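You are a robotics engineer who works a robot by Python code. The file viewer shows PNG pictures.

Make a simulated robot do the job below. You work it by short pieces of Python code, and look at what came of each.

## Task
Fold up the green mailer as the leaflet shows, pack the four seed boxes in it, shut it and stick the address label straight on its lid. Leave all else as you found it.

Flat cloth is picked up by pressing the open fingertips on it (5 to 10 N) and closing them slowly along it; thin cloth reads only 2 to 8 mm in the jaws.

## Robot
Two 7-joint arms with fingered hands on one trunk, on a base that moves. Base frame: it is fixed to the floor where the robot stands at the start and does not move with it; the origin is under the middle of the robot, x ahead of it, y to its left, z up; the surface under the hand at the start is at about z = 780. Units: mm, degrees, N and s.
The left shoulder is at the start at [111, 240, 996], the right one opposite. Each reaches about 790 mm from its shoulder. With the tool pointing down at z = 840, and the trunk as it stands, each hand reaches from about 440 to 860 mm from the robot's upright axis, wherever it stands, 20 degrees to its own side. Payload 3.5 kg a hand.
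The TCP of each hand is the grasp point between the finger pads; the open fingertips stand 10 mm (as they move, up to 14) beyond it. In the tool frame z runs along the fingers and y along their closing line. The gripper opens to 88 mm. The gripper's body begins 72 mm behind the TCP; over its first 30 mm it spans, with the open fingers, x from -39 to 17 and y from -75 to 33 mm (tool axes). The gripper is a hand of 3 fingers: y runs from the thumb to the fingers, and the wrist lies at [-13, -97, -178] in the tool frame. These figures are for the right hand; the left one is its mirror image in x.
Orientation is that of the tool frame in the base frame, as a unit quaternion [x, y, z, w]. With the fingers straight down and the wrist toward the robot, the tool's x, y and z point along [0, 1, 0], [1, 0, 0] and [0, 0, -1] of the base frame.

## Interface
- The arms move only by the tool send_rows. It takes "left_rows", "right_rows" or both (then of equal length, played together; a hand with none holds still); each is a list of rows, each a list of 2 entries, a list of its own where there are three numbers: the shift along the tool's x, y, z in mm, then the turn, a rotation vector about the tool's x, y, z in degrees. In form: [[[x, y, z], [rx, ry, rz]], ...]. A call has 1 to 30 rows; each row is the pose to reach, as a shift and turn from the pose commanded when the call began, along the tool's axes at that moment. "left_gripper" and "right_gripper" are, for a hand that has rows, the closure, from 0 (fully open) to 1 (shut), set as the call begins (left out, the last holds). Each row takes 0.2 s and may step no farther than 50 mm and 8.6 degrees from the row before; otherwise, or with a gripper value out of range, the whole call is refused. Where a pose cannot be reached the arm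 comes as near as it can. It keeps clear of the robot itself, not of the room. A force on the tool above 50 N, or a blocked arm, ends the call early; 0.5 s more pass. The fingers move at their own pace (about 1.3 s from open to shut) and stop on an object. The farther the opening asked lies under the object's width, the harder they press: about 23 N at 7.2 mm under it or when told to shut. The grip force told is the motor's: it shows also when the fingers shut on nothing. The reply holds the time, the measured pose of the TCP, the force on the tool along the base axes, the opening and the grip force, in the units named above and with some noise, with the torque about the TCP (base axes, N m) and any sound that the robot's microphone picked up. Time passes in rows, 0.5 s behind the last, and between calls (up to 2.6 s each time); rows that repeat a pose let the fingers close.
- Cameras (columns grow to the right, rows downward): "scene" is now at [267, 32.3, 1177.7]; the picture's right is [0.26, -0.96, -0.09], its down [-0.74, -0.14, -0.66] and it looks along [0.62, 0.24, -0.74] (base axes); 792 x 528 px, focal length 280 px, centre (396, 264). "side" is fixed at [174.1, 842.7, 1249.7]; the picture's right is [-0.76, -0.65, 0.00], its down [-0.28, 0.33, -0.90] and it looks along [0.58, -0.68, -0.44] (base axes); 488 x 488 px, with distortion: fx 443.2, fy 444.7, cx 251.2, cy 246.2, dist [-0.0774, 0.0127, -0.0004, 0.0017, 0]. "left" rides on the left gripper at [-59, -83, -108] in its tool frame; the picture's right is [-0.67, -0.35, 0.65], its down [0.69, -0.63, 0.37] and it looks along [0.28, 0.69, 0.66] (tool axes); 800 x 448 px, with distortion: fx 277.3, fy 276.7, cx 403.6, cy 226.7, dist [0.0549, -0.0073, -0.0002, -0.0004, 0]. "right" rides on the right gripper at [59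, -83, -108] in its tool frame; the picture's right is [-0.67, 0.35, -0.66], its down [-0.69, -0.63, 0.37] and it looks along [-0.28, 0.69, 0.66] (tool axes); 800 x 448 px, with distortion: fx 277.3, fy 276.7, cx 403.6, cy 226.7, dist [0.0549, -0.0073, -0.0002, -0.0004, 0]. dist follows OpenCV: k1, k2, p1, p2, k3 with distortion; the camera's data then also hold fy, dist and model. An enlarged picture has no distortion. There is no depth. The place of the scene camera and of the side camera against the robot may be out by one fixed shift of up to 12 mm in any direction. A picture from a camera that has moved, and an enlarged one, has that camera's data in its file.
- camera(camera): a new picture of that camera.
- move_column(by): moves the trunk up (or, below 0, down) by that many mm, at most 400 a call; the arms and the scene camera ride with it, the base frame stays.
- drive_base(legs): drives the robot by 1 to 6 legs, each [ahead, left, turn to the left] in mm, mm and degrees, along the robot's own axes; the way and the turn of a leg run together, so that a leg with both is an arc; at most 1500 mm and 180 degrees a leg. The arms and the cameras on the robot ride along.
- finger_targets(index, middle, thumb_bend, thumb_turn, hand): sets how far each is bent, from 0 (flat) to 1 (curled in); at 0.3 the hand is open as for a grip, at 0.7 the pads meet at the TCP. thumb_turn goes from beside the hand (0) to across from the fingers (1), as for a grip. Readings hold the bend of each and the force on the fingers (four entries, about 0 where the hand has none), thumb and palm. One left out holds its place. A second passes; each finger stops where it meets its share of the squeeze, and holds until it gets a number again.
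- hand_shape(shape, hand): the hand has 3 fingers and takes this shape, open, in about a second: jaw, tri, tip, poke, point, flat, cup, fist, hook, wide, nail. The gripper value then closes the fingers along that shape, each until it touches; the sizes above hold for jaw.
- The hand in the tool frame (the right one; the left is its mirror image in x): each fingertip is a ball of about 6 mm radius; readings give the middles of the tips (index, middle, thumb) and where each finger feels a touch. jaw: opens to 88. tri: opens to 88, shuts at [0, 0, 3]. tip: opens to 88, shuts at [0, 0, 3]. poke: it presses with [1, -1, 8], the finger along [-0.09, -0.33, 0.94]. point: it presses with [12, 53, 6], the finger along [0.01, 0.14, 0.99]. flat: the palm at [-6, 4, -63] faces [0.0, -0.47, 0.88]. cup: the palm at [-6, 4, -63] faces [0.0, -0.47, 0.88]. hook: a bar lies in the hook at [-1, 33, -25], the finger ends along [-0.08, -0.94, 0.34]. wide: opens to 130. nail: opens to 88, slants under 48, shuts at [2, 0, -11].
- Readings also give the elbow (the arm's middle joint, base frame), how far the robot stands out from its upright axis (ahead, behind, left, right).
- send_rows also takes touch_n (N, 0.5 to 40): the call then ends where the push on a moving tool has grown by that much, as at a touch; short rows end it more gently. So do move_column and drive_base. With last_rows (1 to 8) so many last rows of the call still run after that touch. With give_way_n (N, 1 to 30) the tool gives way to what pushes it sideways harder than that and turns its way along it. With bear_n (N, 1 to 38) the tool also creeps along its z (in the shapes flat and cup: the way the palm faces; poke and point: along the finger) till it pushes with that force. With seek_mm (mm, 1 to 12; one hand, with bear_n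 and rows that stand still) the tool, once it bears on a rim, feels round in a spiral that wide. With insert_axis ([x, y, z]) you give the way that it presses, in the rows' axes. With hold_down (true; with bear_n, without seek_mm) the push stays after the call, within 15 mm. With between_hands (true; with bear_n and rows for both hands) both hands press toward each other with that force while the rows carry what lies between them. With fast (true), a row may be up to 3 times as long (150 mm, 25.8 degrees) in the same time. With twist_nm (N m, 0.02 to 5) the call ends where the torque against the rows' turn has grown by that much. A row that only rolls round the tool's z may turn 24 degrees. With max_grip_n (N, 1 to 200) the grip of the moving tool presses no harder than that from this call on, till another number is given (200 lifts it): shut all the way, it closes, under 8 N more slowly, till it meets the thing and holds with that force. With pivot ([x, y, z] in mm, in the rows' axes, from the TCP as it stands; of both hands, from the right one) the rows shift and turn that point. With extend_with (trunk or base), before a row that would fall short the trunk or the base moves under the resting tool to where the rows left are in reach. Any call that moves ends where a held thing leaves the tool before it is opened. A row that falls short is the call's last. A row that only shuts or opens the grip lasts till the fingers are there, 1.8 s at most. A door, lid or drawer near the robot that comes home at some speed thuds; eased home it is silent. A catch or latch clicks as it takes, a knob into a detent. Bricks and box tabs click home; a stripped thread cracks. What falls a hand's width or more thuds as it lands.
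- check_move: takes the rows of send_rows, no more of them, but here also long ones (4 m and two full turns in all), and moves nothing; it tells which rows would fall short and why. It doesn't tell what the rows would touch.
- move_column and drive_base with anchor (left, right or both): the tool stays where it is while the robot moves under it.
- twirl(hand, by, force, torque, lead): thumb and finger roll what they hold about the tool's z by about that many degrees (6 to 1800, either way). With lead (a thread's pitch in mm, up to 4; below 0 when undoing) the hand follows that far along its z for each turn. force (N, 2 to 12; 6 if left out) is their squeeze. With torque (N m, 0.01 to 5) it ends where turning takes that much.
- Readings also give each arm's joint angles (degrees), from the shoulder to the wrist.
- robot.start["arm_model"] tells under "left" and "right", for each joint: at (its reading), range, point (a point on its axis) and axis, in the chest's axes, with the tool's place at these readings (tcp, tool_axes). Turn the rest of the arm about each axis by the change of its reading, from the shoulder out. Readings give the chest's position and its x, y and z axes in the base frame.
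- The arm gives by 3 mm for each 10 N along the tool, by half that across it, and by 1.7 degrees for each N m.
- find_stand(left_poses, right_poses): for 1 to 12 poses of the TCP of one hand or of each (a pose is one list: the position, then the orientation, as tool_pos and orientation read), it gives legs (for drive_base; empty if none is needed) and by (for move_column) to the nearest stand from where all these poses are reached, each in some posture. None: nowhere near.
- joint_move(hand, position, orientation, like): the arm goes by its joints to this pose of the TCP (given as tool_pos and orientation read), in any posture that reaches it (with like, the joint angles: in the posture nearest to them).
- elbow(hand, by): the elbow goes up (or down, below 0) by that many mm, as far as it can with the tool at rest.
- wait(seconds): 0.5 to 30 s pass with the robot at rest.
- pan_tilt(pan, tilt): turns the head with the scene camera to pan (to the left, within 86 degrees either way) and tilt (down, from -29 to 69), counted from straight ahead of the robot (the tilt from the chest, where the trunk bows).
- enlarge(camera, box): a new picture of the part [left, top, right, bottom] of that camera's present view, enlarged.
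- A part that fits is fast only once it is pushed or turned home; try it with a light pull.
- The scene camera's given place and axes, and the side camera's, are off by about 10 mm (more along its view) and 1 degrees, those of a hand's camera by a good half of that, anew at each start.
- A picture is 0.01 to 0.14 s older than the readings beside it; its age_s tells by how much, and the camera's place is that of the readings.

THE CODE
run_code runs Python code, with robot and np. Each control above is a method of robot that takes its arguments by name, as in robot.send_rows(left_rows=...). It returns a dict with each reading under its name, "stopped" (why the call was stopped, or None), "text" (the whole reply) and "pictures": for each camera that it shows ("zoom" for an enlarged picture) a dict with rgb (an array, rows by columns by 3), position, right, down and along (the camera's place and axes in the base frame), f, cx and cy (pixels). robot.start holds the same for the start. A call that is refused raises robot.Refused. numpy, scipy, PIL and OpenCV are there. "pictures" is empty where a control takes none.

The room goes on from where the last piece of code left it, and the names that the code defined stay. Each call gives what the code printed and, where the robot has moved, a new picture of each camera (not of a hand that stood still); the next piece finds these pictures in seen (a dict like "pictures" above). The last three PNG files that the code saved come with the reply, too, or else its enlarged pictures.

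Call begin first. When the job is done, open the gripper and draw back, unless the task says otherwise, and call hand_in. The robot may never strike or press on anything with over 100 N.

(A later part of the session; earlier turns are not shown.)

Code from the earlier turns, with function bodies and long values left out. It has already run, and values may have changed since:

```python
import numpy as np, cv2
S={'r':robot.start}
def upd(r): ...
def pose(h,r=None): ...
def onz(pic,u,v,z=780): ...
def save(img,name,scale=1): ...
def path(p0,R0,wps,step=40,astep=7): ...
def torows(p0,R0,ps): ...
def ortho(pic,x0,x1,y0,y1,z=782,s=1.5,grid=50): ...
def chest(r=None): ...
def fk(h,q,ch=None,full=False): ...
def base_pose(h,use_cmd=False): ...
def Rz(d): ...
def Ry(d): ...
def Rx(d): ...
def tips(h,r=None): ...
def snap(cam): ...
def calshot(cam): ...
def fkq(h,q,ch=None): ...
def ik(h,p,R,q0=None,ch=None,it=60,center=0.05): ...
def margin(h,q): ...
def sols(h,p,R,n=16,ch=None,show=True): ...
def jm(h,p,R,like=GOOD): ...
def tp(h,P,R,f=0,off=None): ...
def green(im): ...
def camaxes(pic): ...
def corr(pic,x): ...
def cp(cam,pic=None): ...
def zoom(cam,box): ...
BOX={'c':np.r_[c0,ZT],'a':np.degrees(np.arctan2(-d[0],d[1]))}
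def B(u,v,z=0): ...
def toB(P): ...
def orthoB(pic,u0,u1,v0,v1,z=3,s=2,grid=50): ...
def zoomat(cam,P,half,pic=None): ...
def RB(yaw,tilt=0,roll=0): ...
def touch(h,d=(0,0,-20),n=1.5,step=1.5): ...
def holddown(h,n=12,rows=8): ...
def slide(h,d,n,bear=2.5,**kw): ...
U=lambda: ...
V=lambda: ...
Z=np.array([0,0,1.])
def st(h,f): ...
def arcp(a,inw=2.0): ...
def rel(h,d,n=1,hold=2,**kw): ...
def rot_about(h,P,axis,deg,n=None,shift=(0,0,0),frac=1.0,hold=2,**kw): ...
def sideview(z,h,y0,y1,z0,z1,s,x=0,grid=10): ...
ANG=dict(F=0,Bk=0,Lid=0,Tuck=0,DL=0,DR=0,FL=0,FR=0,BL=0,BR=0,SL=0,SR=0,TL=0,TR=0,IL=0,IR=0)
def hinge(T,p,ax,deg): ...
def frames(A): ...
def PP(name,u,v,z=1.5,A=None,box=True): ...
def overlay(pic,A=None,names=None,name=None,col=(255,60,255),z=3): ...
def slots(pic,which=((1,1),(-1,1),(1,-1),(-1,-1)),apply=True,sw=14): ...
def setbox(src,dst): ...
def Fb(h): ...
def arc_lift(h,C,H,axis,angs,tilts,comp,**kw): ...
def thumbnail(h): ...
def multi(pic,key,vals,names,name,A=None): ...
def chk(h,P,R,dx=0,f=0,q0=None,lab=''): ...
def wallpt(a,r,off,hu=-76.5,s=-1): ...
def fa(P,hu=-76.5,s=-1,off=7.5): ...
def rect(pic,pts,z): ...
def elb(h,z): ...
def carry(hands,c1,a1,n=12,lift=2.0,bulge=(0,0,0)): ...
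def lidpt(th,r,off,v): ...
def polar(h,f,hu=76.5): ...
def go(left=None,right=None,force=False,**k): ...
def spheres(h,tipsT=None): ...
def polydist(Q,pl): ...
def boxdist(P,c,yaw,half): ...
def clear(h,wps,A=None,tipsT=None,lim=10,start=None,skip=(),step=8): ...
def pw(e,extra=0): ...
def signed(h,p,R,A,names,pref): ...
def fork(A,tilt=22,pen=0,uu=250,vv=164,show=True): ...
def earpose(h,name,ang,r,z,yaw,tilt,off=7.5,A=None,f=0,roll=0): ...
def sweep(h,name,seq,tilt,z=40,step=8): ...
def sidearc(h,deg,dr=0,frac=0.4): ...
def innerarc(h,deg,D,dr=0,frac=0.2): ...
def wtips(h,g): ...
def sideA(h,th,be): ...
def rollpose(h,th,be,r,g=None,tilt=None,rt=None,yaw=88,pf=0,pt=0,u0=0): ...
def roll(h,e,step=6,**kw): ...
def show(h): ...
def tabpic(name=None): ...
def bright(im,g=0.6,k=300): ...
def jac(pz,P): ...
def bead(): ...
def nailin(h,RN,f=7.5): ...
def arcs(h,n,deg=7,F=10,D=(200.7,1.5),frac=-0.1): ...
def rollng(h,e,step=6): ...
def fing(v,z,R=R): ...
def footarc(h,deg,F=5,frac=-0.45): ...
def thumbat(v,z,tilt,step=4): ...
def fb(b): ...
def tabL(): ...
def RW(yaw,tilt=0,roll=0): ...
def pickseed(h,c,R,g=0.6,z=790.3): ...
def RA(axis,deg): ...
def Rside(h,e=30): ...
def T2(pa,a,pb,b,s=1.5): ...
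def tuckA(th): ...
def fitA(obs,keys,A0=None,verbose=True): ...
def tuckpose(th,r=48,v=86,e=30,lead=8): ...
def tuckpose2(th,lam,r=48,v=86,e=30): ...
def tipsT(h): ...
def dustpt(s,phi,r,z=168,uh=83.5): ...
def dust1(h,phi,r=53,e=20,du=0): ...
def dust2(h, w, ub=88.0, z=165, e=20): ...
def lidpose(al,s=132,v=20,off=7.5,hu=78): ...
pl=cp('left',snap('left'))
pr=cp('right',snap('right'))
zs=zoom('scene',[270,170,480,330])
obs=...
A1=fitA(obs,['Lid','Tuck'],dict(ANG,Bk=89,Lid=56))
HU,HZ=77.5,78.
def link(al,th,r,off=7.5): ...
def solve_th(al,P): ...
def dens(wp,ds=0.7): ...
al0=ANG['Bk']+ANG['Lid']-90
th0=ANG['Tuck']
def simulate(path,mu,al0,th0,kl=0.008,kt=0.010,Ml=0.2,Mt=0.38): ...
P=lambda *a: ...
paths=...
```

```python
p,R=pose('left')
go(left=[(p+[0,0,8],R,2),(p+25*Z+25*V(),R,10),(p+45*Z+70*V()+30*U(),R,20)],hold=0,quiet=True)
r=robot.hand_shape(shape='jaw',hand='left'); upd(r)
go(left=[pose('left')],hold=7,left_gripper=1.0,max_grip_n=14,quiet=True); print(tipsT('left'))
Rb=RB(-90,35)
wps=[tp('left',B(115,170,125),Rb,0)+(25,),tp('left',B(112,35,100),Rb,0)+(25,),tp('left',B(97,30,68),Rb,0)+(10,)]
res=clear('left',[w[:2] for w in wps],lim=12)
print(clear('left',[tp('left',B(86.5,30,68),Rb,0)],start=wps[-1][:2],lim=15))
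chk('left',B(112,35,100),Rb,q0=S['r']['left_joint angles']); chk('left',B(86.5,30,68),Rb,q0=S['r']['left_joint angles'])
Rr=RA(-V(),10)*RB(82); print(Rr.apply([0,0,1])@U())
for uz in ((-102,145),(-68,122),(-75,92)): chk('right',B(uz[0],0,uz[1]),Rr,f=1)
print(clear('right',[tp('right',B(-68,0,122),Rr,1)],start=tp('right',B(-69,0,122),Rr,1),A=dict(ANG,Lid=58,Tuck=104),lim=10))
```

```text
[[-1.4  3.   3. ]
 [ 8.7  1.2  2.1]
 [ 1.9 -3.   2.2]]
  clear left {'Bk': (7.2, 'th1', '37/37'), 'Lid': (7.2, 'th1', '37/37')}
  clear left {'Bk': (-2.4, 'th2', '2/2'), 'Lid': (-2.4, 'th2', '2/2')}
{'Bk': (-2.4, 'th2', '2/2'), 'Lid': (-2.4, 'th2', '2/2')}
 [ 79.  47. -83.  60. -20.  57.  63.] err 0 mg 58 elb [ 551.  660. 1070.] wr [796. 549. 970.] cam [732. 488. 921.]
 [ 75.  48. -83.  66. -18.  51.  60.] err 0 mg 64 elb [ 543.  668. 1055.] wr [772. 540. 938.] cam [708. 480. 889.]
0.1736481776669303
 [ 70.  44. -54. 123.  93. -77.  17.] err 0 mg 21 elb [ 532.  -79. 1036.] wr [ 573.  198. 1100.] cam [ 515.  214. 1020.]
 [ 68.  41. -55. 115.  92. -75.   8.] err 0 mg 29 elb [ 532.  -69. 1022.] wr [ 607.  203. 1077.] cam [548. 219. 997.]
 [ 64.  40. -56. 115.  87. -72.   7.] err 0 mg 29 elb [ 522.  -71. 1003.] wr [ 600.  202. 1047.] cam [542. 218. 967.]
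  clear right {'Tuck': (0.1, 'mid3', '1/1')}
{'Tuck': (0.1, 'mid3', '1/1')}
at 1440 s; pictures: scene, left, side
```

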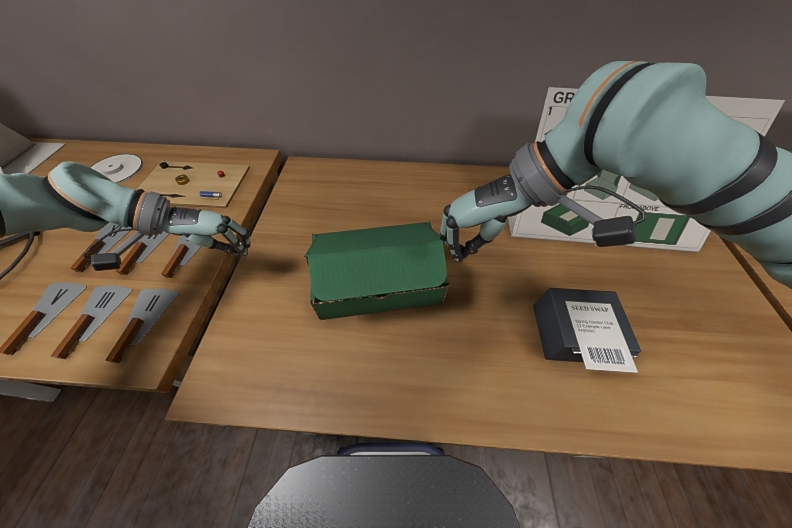

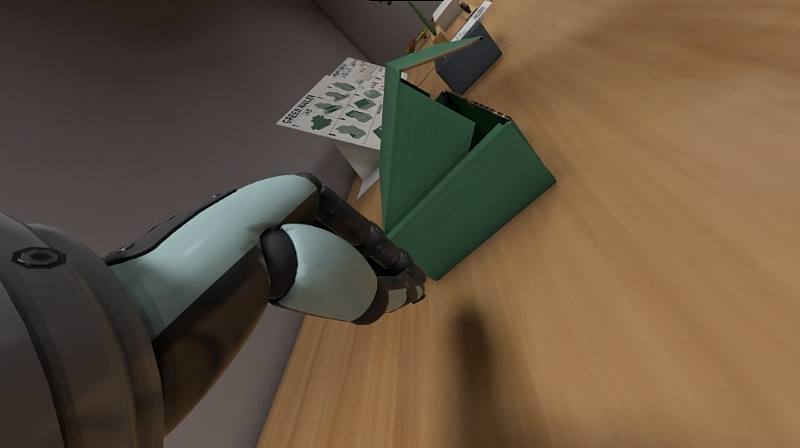

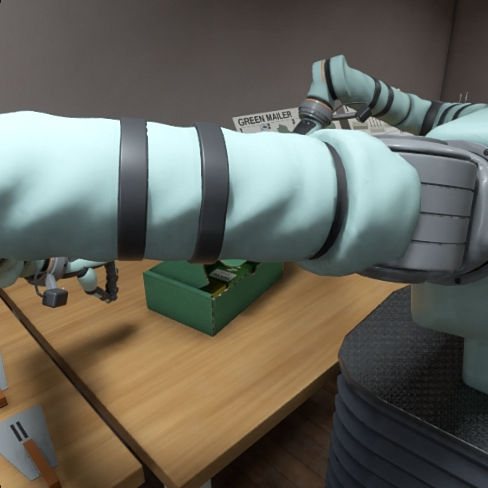

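```python
Rb=RA(V(),8)*RB(-96,35); print(Rb.apply([0,0,1])@U())
wps=[tp('left',B(115,170,125),Rb,0)+(25,),tp('left',B(108,35,100),Rb,0)+(25,),tp('left',B(97,25,69),Rb,0)+(10,)]
res=clear('left',[w[:2] for w in wps],lim=7)
print(clear('left',[tp('left',B(86.5,25,69),Rb,0)],start=tp('left',B(87,25,69),Rb,0),lim=8))
if not res:
    go(left=wps,hold=2); show('left')
    wpr=[tp('right',B(-118,0,175),Rr,1)+(25,),tp('right',B(-106,0,152),Rr,1)+(12,)]
    if not clear('right',[w[:2] for w in wpr],lim=5): go(right=wpr,hold=2)
    go(left=[tp('left',B(87.5,25,69),Rb,0)+(2,)],hold=2,touch_n=2); show('left'); show('right')
    pl=cp('left',snap('left')); overlay(pl,names=['Lid','Tuck','Bk','DL'],name='a.png')
```

```text
-0.17337551506361654
  clear left ok
  clear left {'Bk': (1.3, 'idx3', '1/1'), 'Lid': (2.2, 'idx3', '1/1')}
{'Bk': (1.3, 'idx3', '1/1'), 'Lid': (2.2, 'idx3', '1/1')}
t 1443.9 stopped: None
  left p [796.9, 357.4, 848.9] z [-0.1, -0.59, -0.8] y [0.11, -0.81, 0.58] F [0.3, 1.0, 0.2] gap 0.1 g 14.0 ff [0.1, 0.1, 0.1, 0.1, 0.1, 0.0]
idx [98.4 26.8 69.4] thumb [101.8  31.8  66.1] F [0.4 0.9 0.2] ff [0.1, 0.1, 0.1, 0.1, 0.1, 0.0] gap 0.1 g 14.0 []
  clear right ok
t 1446.6 stopped: None
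  right p [588.1, 301.0, 932.4] z [0.17, 0.02, -0.98] y [0.0, 1.0, 0.02] F [0.2, -0.4, -0.3] gap 0.0 g 11.8 ff [0.0, 0.0, 0.0, 0.0, 0.0, 0.0]
t 1448.4 stopped: None
  left p [785.9, 355.3, 847.5] z [-0.1, -0.59, -0.8] y [0.11, -0.8, 0.58] F [0.4, 0.5, 0.5] gap 0.1 g 13.4 ff [0.1, 0.0, 0.1, 0.0, 0.0, 0.0]
idx [87.2 26.2 68.1] thumb [90.7 31.2 64.7] F [0.5 0.4 0.5] ff [0.1, 0.0, 0.1, 0.0, 0.0, 0.0] gap 0.1 g 13.4 []
idx [-119.1    6.7  148.9] thumb [-113.2    2.4  152.7] F [0.3 0.2 0.7] ff [0.1, 0.0, 0.0, 0.1, 0.1, 0.1] gap 0.0 g 11.8 []
at 1448 s; pictures: scene, right, left, side, a.png
```

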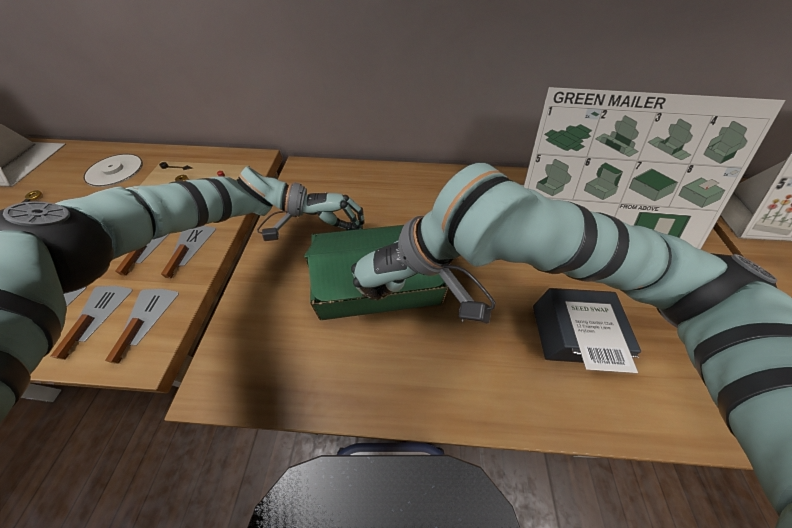

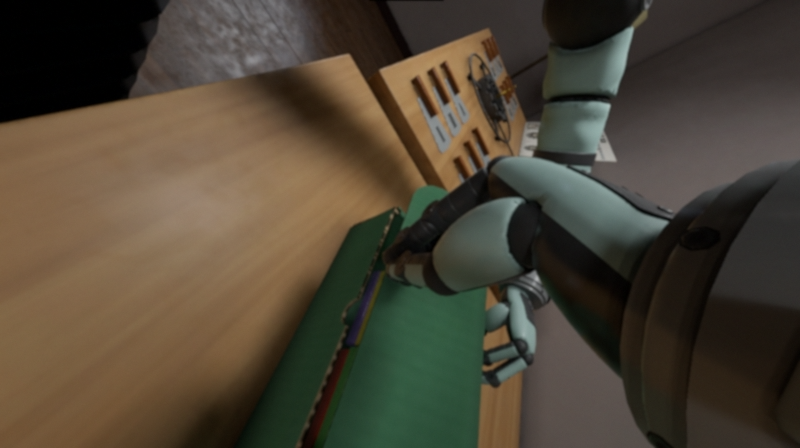

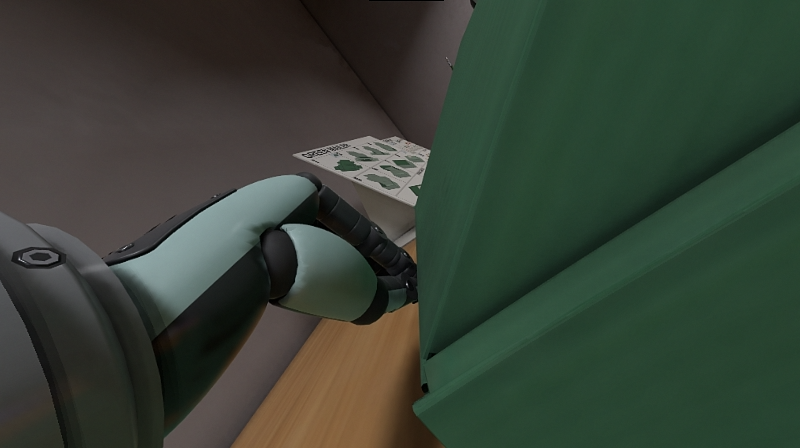

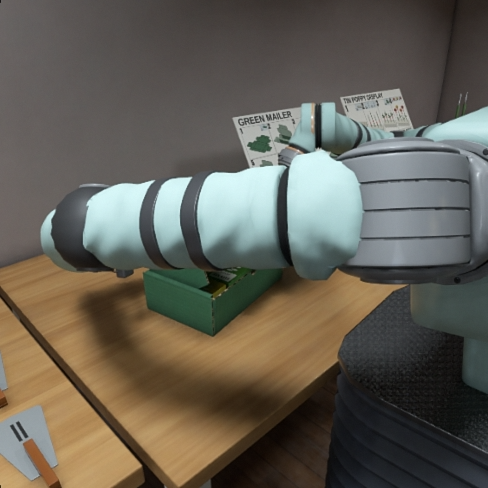

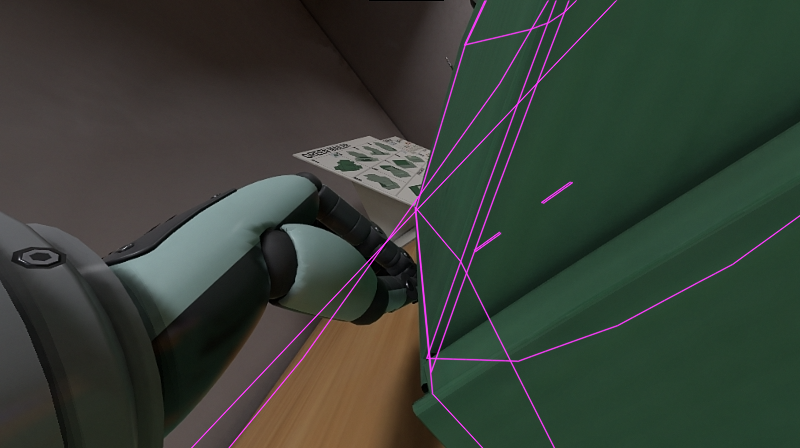

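```python
def push(u,z,step=3,v=0):
    go(right=[tp('right',B(u,v,z),Rr,1)+(step,)],hold=2,quiet=True)
    m=toB(tips('right')[1]); F=np.array(S['r']['right_wrist_force']); Fl=np.array(S['r']['left_wrist_force'])
    print('mid',m.round(1),'F u,z',round(F@U(),1),round(F[2],1),'| left u,z',round(Fl@U(),1),round(Fl[2],1),S['r']['stopped'] or '')
    return np.linalg.norm(F)
for u,z in ((-101,140),(-96,129),(-90,123),(-82,121)):
    if push(u,z)>12: break
pr=cp('right',snap('right')); zs=zoom('scene',[270,170,480,330]); zd=zoom('side',[130,240,300,345])
save(bright(pr['rgb']),'a.png',1.5); save(bright(zs['rgb']),'b.png',1.5); save(bright(zd['rgb']),'c.png',1.5)
```

```text
mid [-102.4   -0.6  141. ] F u,z 1.1 0.8 | left u,z -0.4 0.2 
mid [-96.4   0.3 128.7] F u,z -0.9 1.5 | left u,z -0.6 -0.9 
mid [-90.2  -0.3 122.8] F u,z -1.2 0.8 | left u,z 0.6 0.6 
mid [-81.   -0.7 122.1] F u,z -1.6 0.3 | left u,z 1.9 -0.1
at 1454 s; pictures: scene, right, side, a.png, b.png, c.png
```

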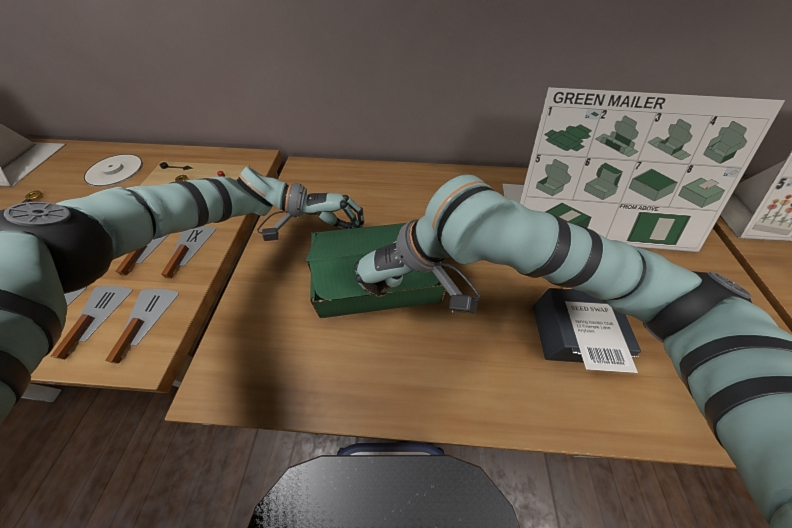

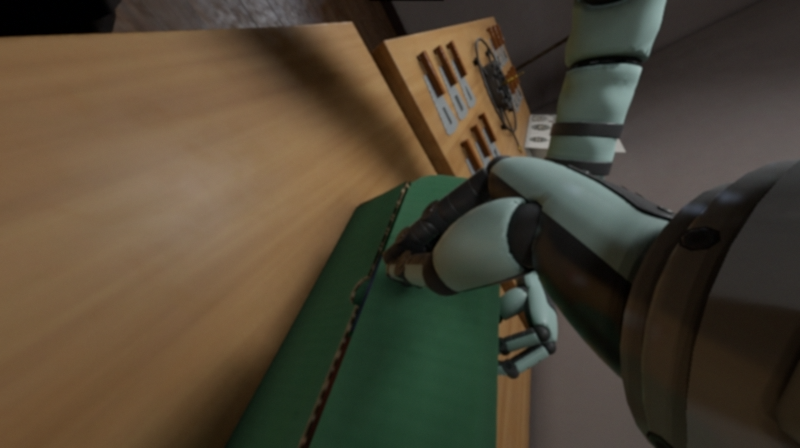

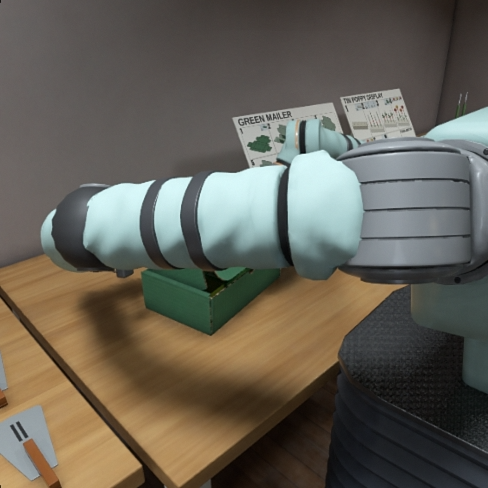

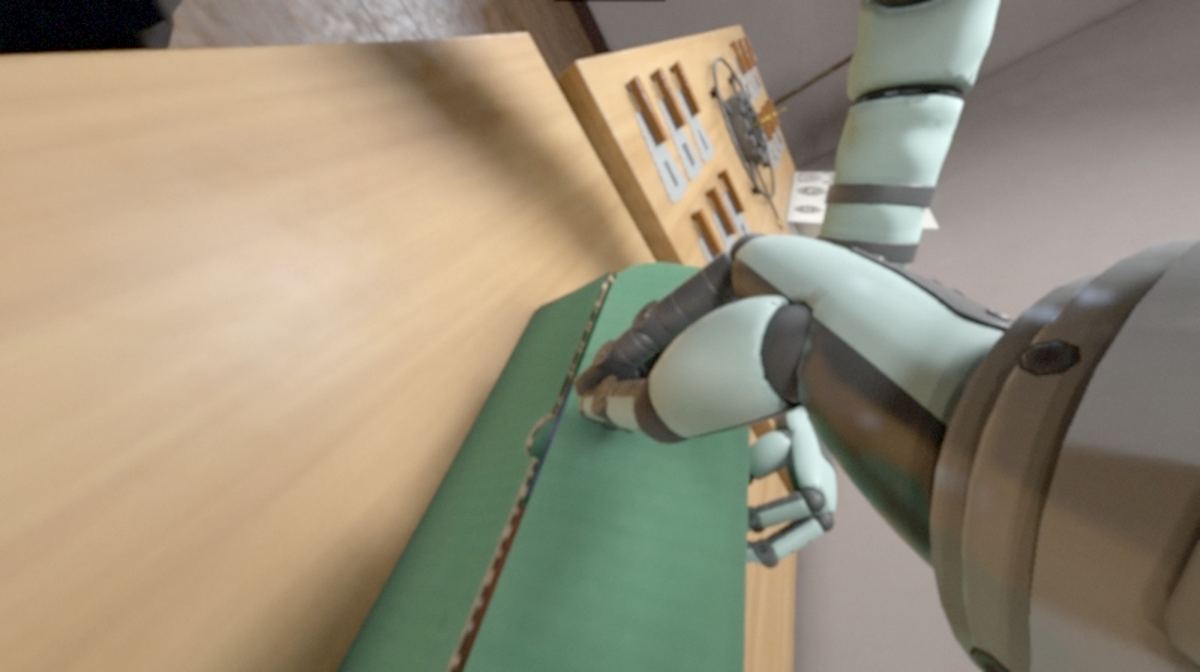

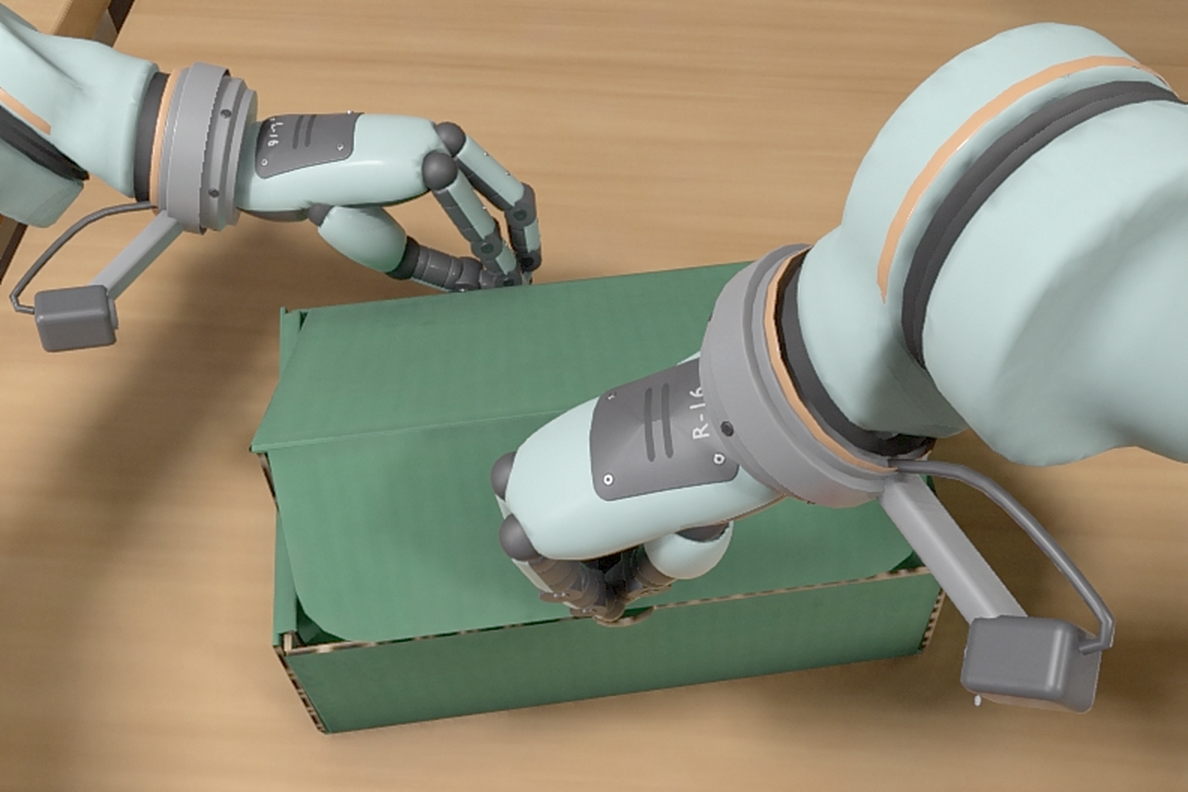

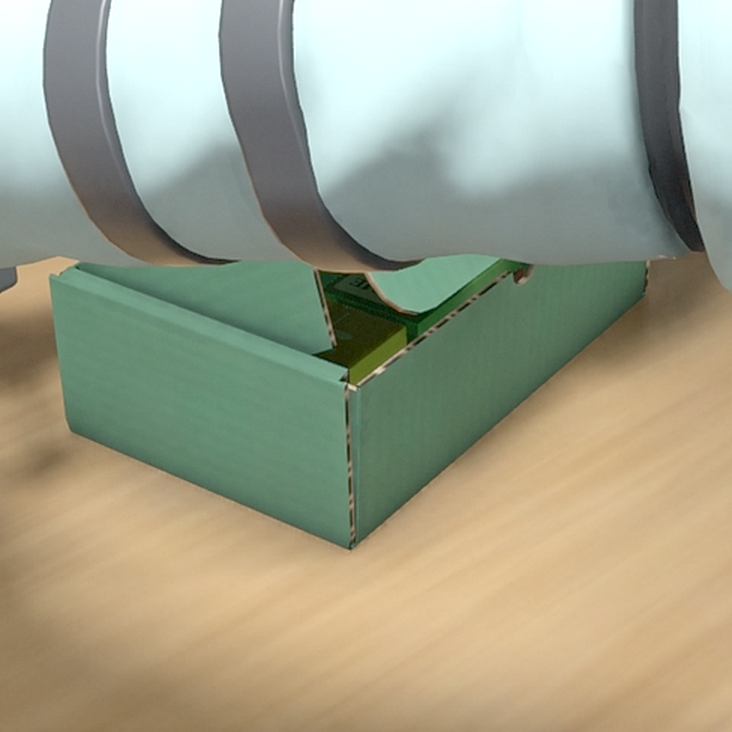

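```python
a=toB(onz(zs,327/1.5,733/1.5,779)); b=toB(onz(zs,920/1.5,652/1.5,779)); print(a,b)
zs0=None
print('before',toB(onz(zs,332/1.5,741/1.5,779)),toB(onz(zs,928/1.5,659/1.5,779)))
a0=toB(onz(zs,332/1.5,741/1.5,779)); b0=toB(onz(zs,928/1.5,659/1.5,779))
d=(a+b-a0-b0)/2; da=np.degrees(((b[0]-b0[0])-(a[0]-a0[0]))/235); print(d,da)
BOX['c']=B(d[0],d[1],0); BOX['a']+=da
obs=[(zs,('Lid',302,110,0),(251/1.5,448/1.5)),(zs,('Tuck',373,86,0),(345/1.5,640/1.5)),(zd,('Tuck',373,86,0),(414/1.5,315/1.5)),(zs,('Lid',153,110,0),(306/1.5,312/1.5))]
A1=fitA(obs,['Bk','Lid','Tuck'],dict(ANG,Lid=58,Tuck=88)); print(PP('Tuck',373,0,0,A1),PP('Lid',302,0,1.5,A1),toB(tips('right')[1]))
overlay(zs,A=A1,name='a.png'); overlay(zd,A=A1,name='b.png'); overlay(pr,A=A1,names=['F','Tuck','Lid'],name='c.png')
```

```text
[-71.3 120.7   0. ] [ -71.2 -119.3    0. ]
before [-75.  118.8   0. ] [ -74.8 -121.8    0. ]
[3.6 2.2 0. ] -0.026672568291990523
{'Bk': np.float64(91.6), 'Lid': np.float64(55.9), 'Tuck': np.float64(93.3)} res [-3.5 -0.4 12.9 -2.9  4.2 -0.2  0.3 -0.6]
[-87.2   0.   96.8] [-51.3   0.  158. ] [-84.6  -2.9 122.1]
at 1454 s; pictures: a.png, b.png, c.png
```

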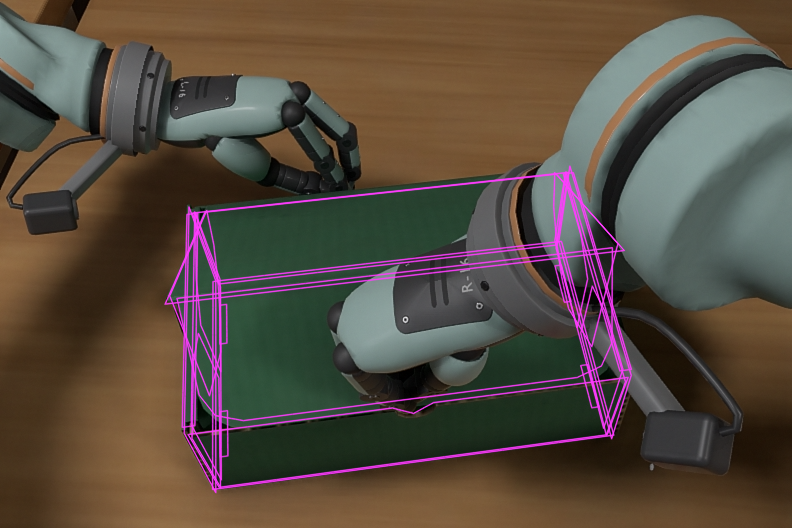

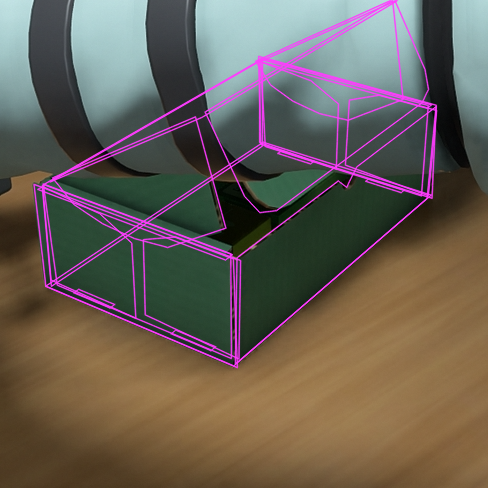

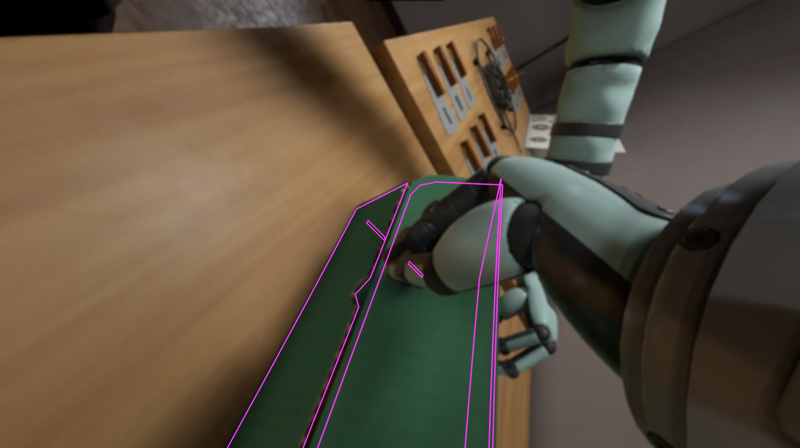

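```python
for u,z in ((-80,121),(-76.5,119),(-78.5,111)):
    if push(u,z,2,v=-2)>12: break
pr=cp('right',snap('right')); zs=zoom('scene',[290,250,400,330]); zd=zoom('side',[175,255,265,315])
save(bright(zoom('right',[290,150,470,400])['rgb']),'a.png',1.5); save(bright(zs['rgb']),'b.png',1.5); save(bright(zd['rgb']),'c.png',1.5)
```

```text
mid [-80.3  -2.  120.9] F u,z -2.2 0.2 | left u,z 1.4 0.2 
mid [-76.8  -2.7 118.3] F u,z -2.0 1.9 | left u,z 2.1 -0.7 
mid [-77.3  -1.1 111.5] F u,z -1.2 -0.4 | left u,z 1.5 0.0
at 1457 s; pictures: scene, right, side, a.png, b.png, c.png
```

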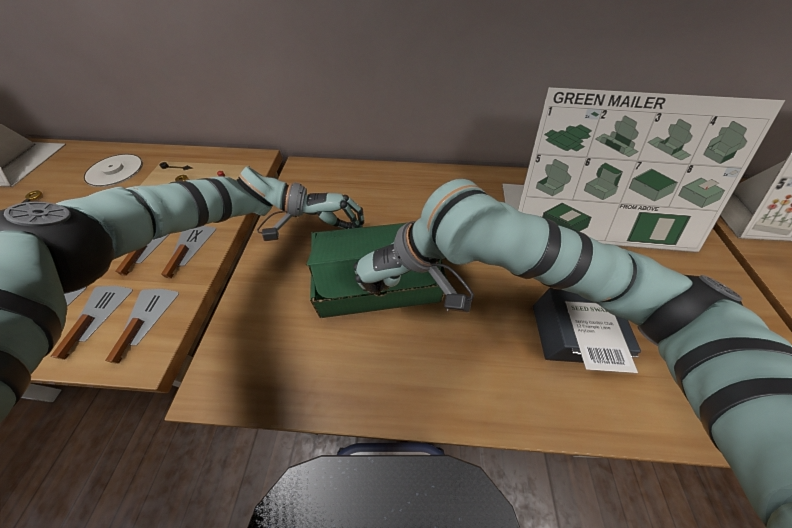

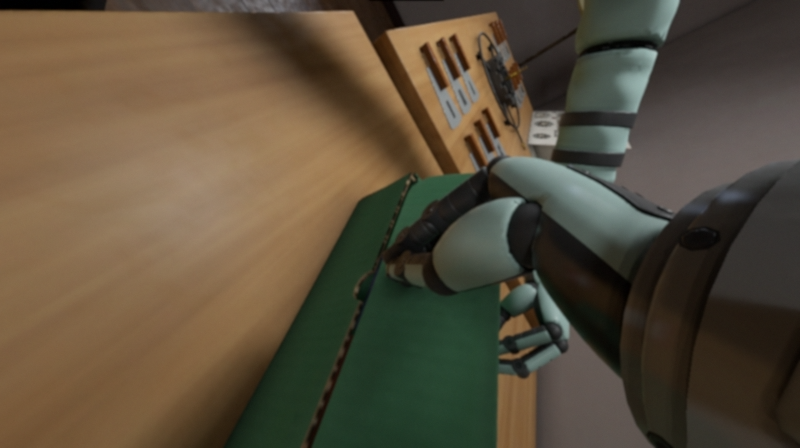

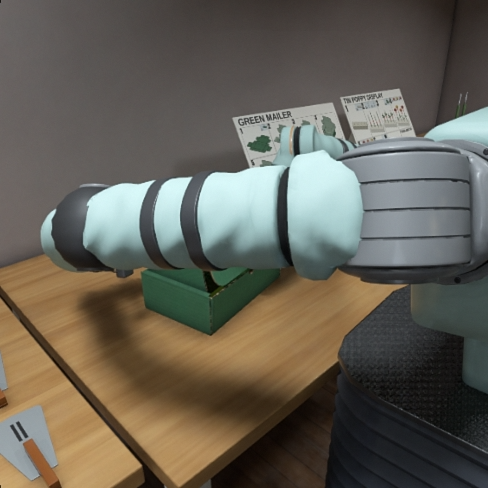

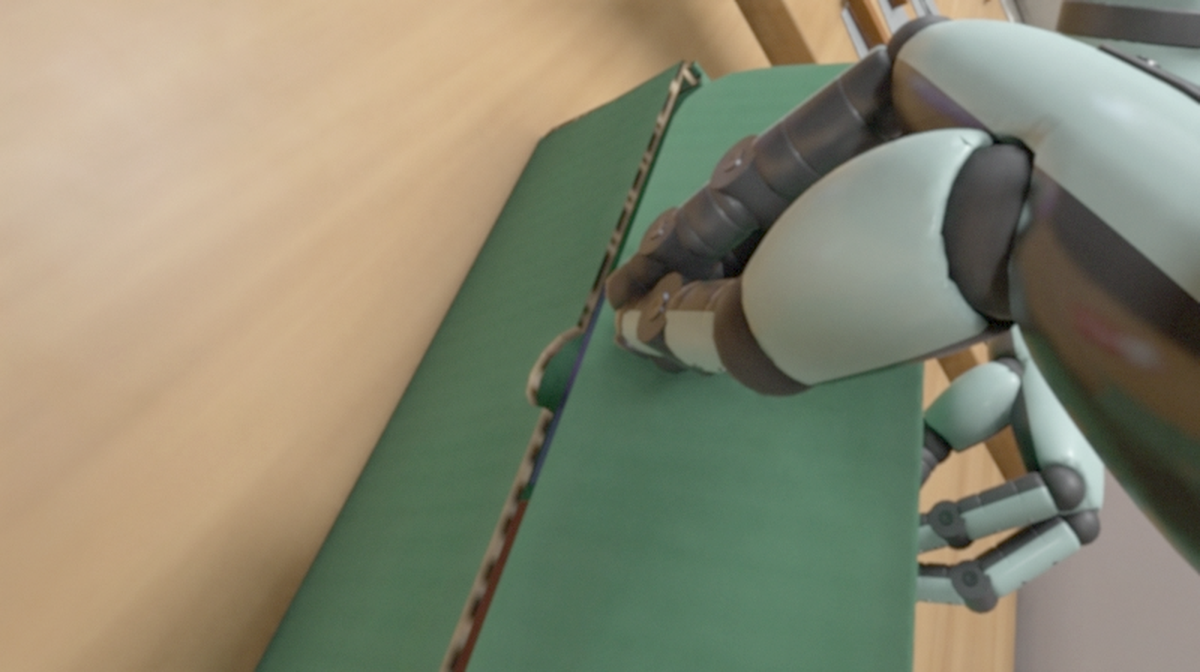

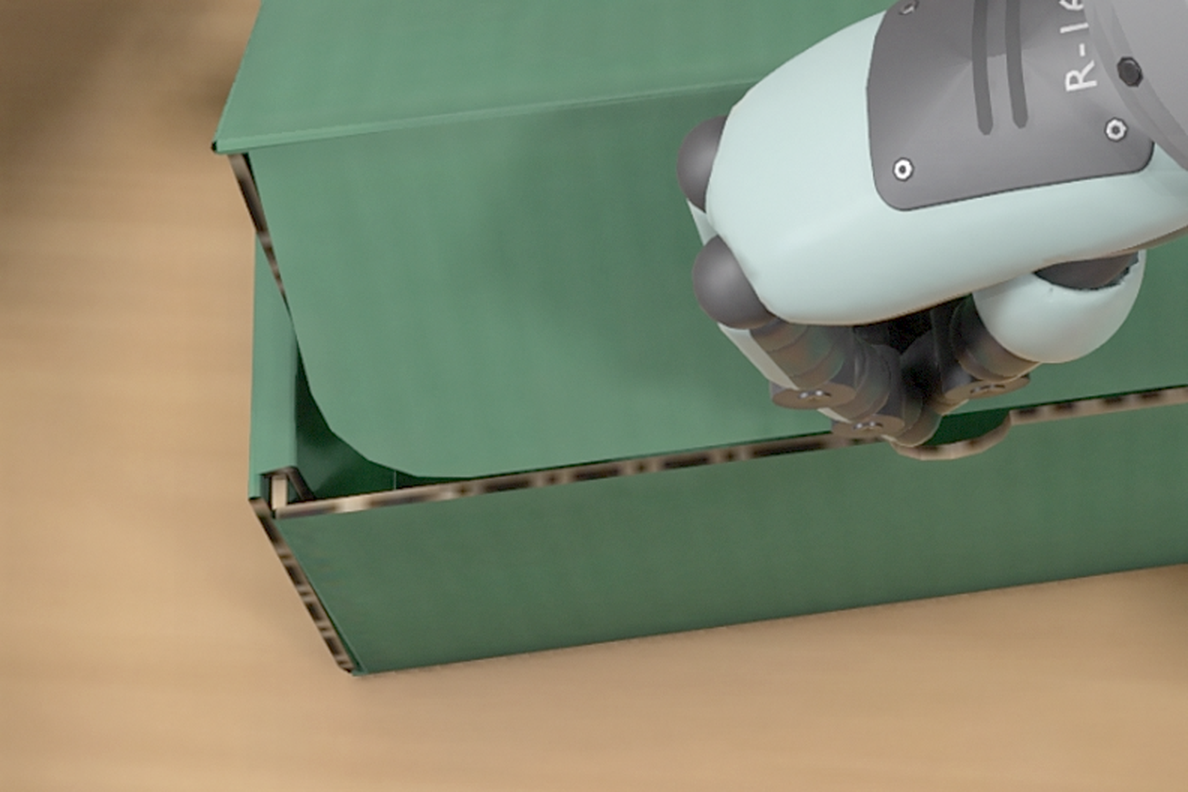

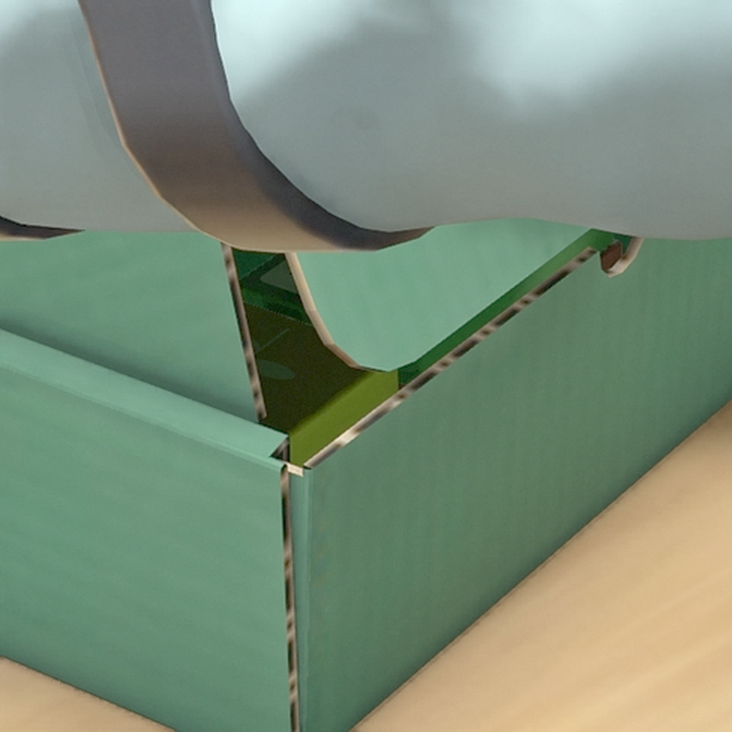

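```python
zr=zoom('right',[290,150,470,400])
def ray2(pic,px,s=1.5):
    a=toB(onz(pic,px[0]/s,px[1]/s,779+78)); b=toB(onz(pic,px[0]/s,px[1]/s,779+100)); return a[0],(b[0]-a[0])/22,a[1]
for n,pic,tip,wall in [('scene',zs,(600,462),(601,465)),('scene2',zs,(1100,396),(1101,399)),('side',zd,(500,298),(508,312)),('right',zr,(505,572),(490,566)),('right2',zr,(640,200),(632,197))]:
    t=ray2(pic,tip); w=ray2(pic,wall); print(n,'du at z=78',round(t[0]-w[0],1),'slope',round(t[1],2),'wall u',round(w[0],1),'v',round(w[2]))
obs=[(zs,('Lid',302,110,0),(216/1.5,148/1.5)),(zs,('Tuck',373,84,0),(440/1.5,477/1.5)),(zd,('Tuck',373,84,0),(395/1.5,372/1.5))]
A1=fitA(obs,['Lid','Tuck'],dict(ANG,Bk=90,Lid=60,Tuck=98)); print(PP('Tuck',373,0,0,A1),PP('Lid',302,0,1.5,A1))
```

```text
scene du at z=78 0.6 slope -0.55 wall u -78.3 v 60
scene2 du at z=78 0.6 slope -0.55 wall u -78.1 v -29
side du at z=78 4.8 slope -0.97 wall u -78.9 v 44
right du at z=78 4.0 slope -0.77 wall u -78.2 v -45
right2 du at z=78 3.0 slope -0.76 wall u -78.7 v 56
{'Lid': np.float64(61.2), 'Tuck': np.float64(99.3)} res [-5.3 -0.2 11.8 -2.6  3.6  0.5]
[-79.2   0.   83.4] [-54.1   0.  149.8]
at 1457 s; pictures: 1919_zoom.png
```

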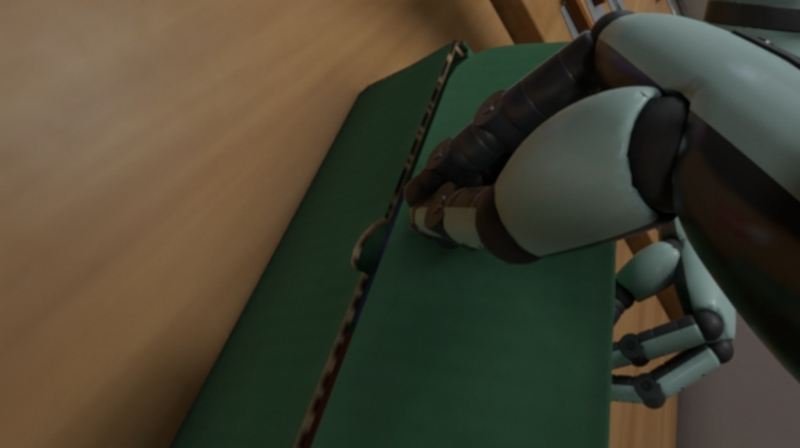

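```python
for u,z in ((-74,110.5),(-75.2,104)):
    if push(u,z,1.5,v=-2)>12: break
zs=zoom('scene',[290,250,400,330]); zd=zoom('side',[175,255,265,315]); zr=zoom('right',[290,150,470,400])
save(bright(zr['rgb']),'a.png',1.5); save(bright(zs['rgb']),'b.png',1.5); save(bright(zd['rgb']),'c.png',1.5)
```

```text
mid [-75.6  -1.3 111. ] F u,z -2.3 1.2 | left u,z 3.2 0.8 
mid [-74.7  -2.3 103.7] F u,z -2.0 1.1 | left u,z 2.3 0.2
at 1460 s; pictures: scene, right, side, a.png, b.png, c.png
```

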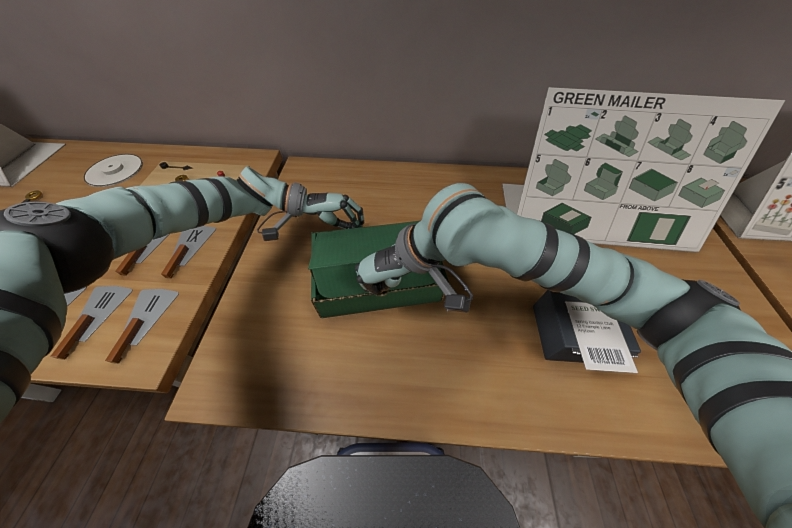

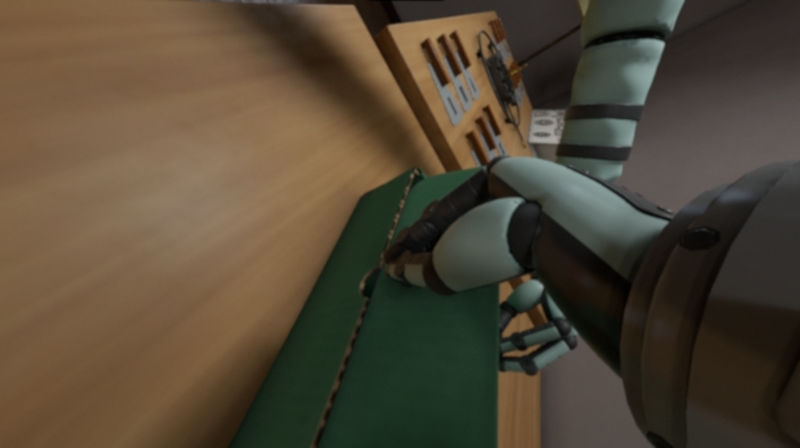

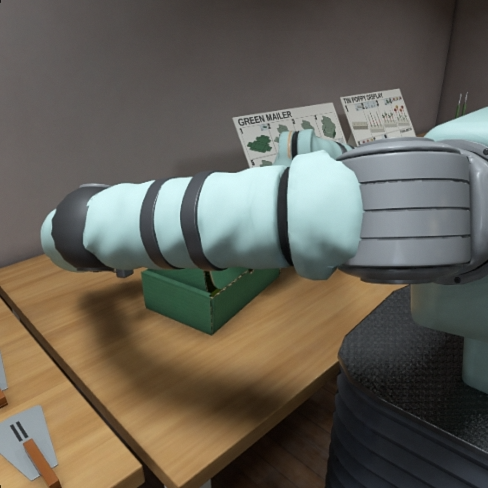

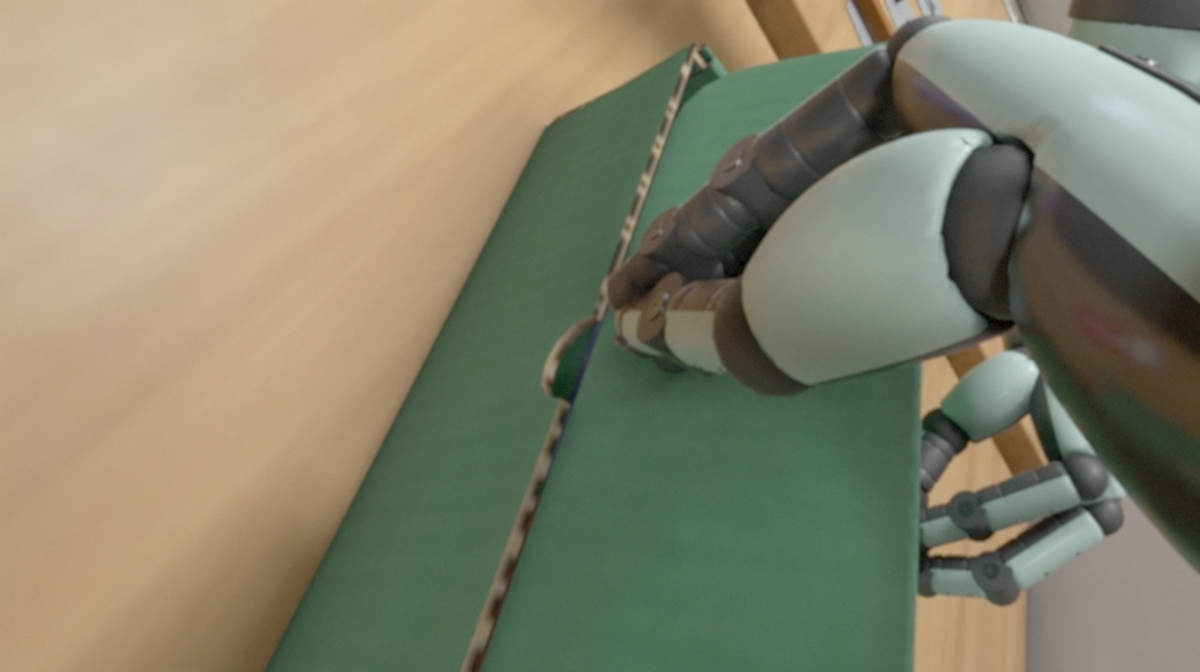

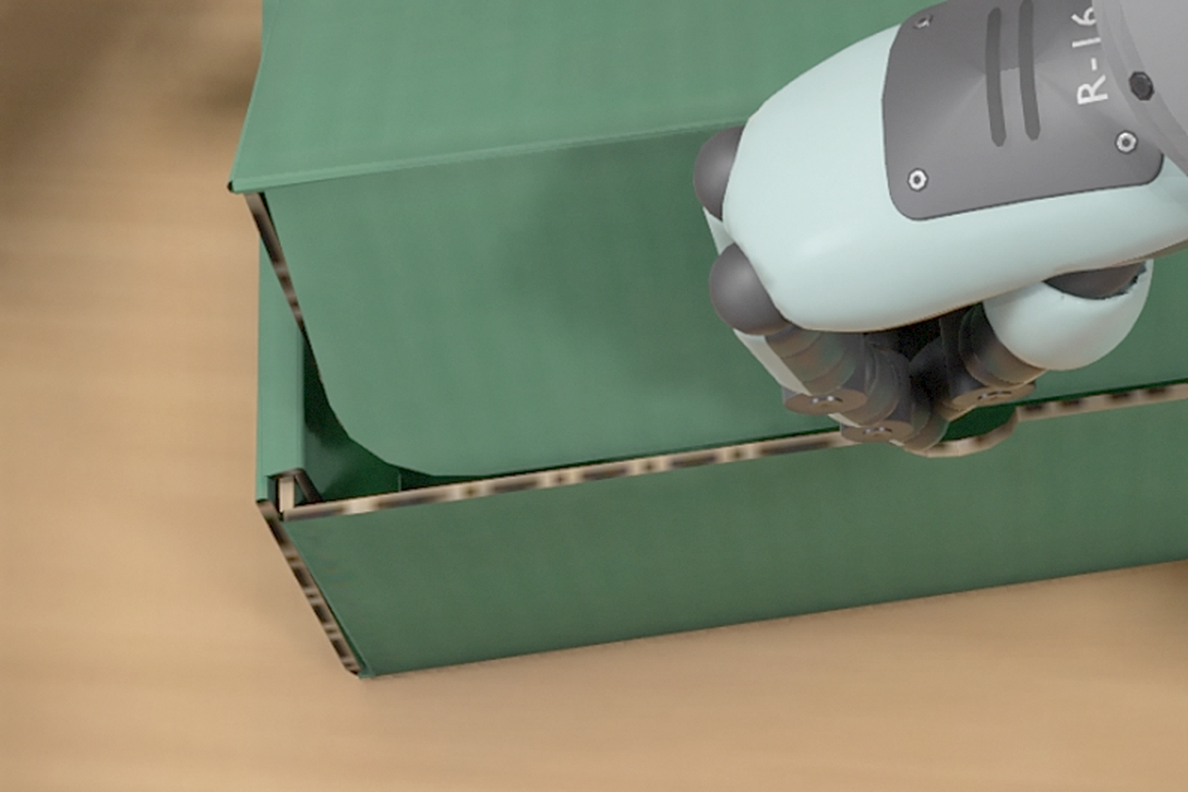

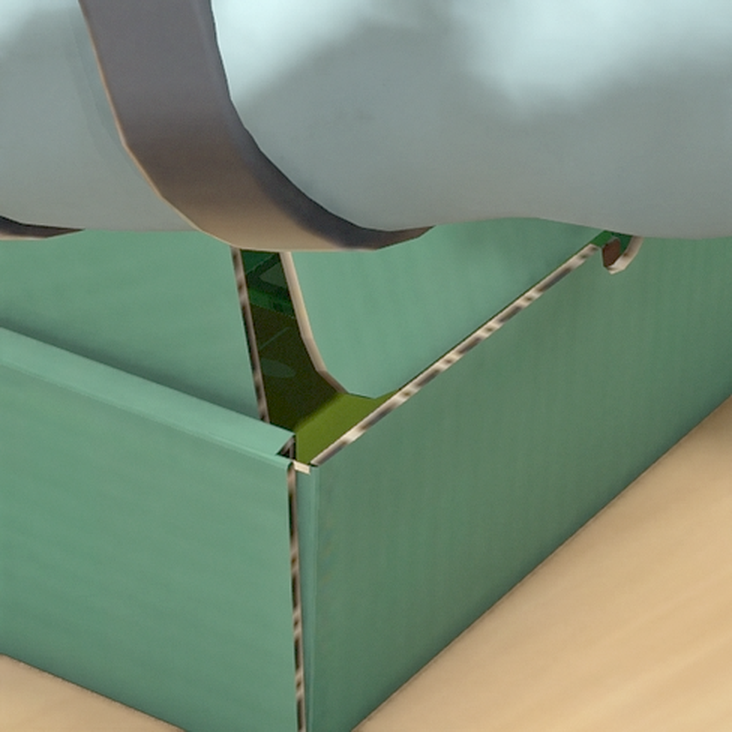

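```python
for u,z in ((-75,99),(-76.5,92)):
    if push(u,z,1.5,v=-2)>10: break
zs=zoom('scene',[290,250,400,330]); zd=zoom('side',[175,255,265,315]); zr=zoom('right',[290,150,470,400])
save(bright(zr['rgb']),'a.png',1.5); save(bright(zs['rgb']),'b.png',1.5); save(bright(zd['rgb']),'c.png',1.5)
```

```text
!! low elbow right [517.0, -65.4, 983.8]
mid [-74.2  -2.9  99.6] F u,z -2.4 1.7 | left u,z 2.7 0.3 
   !! low elbow right [512.9, -60.5, 980.3]
mid [-78.2  -3.5  90.9] F u,z -1.5 -0.7 | left u,z 2.1 -0.3
at 1463 s; pictures: scene, right, side, a.png, b.png, c.png
```

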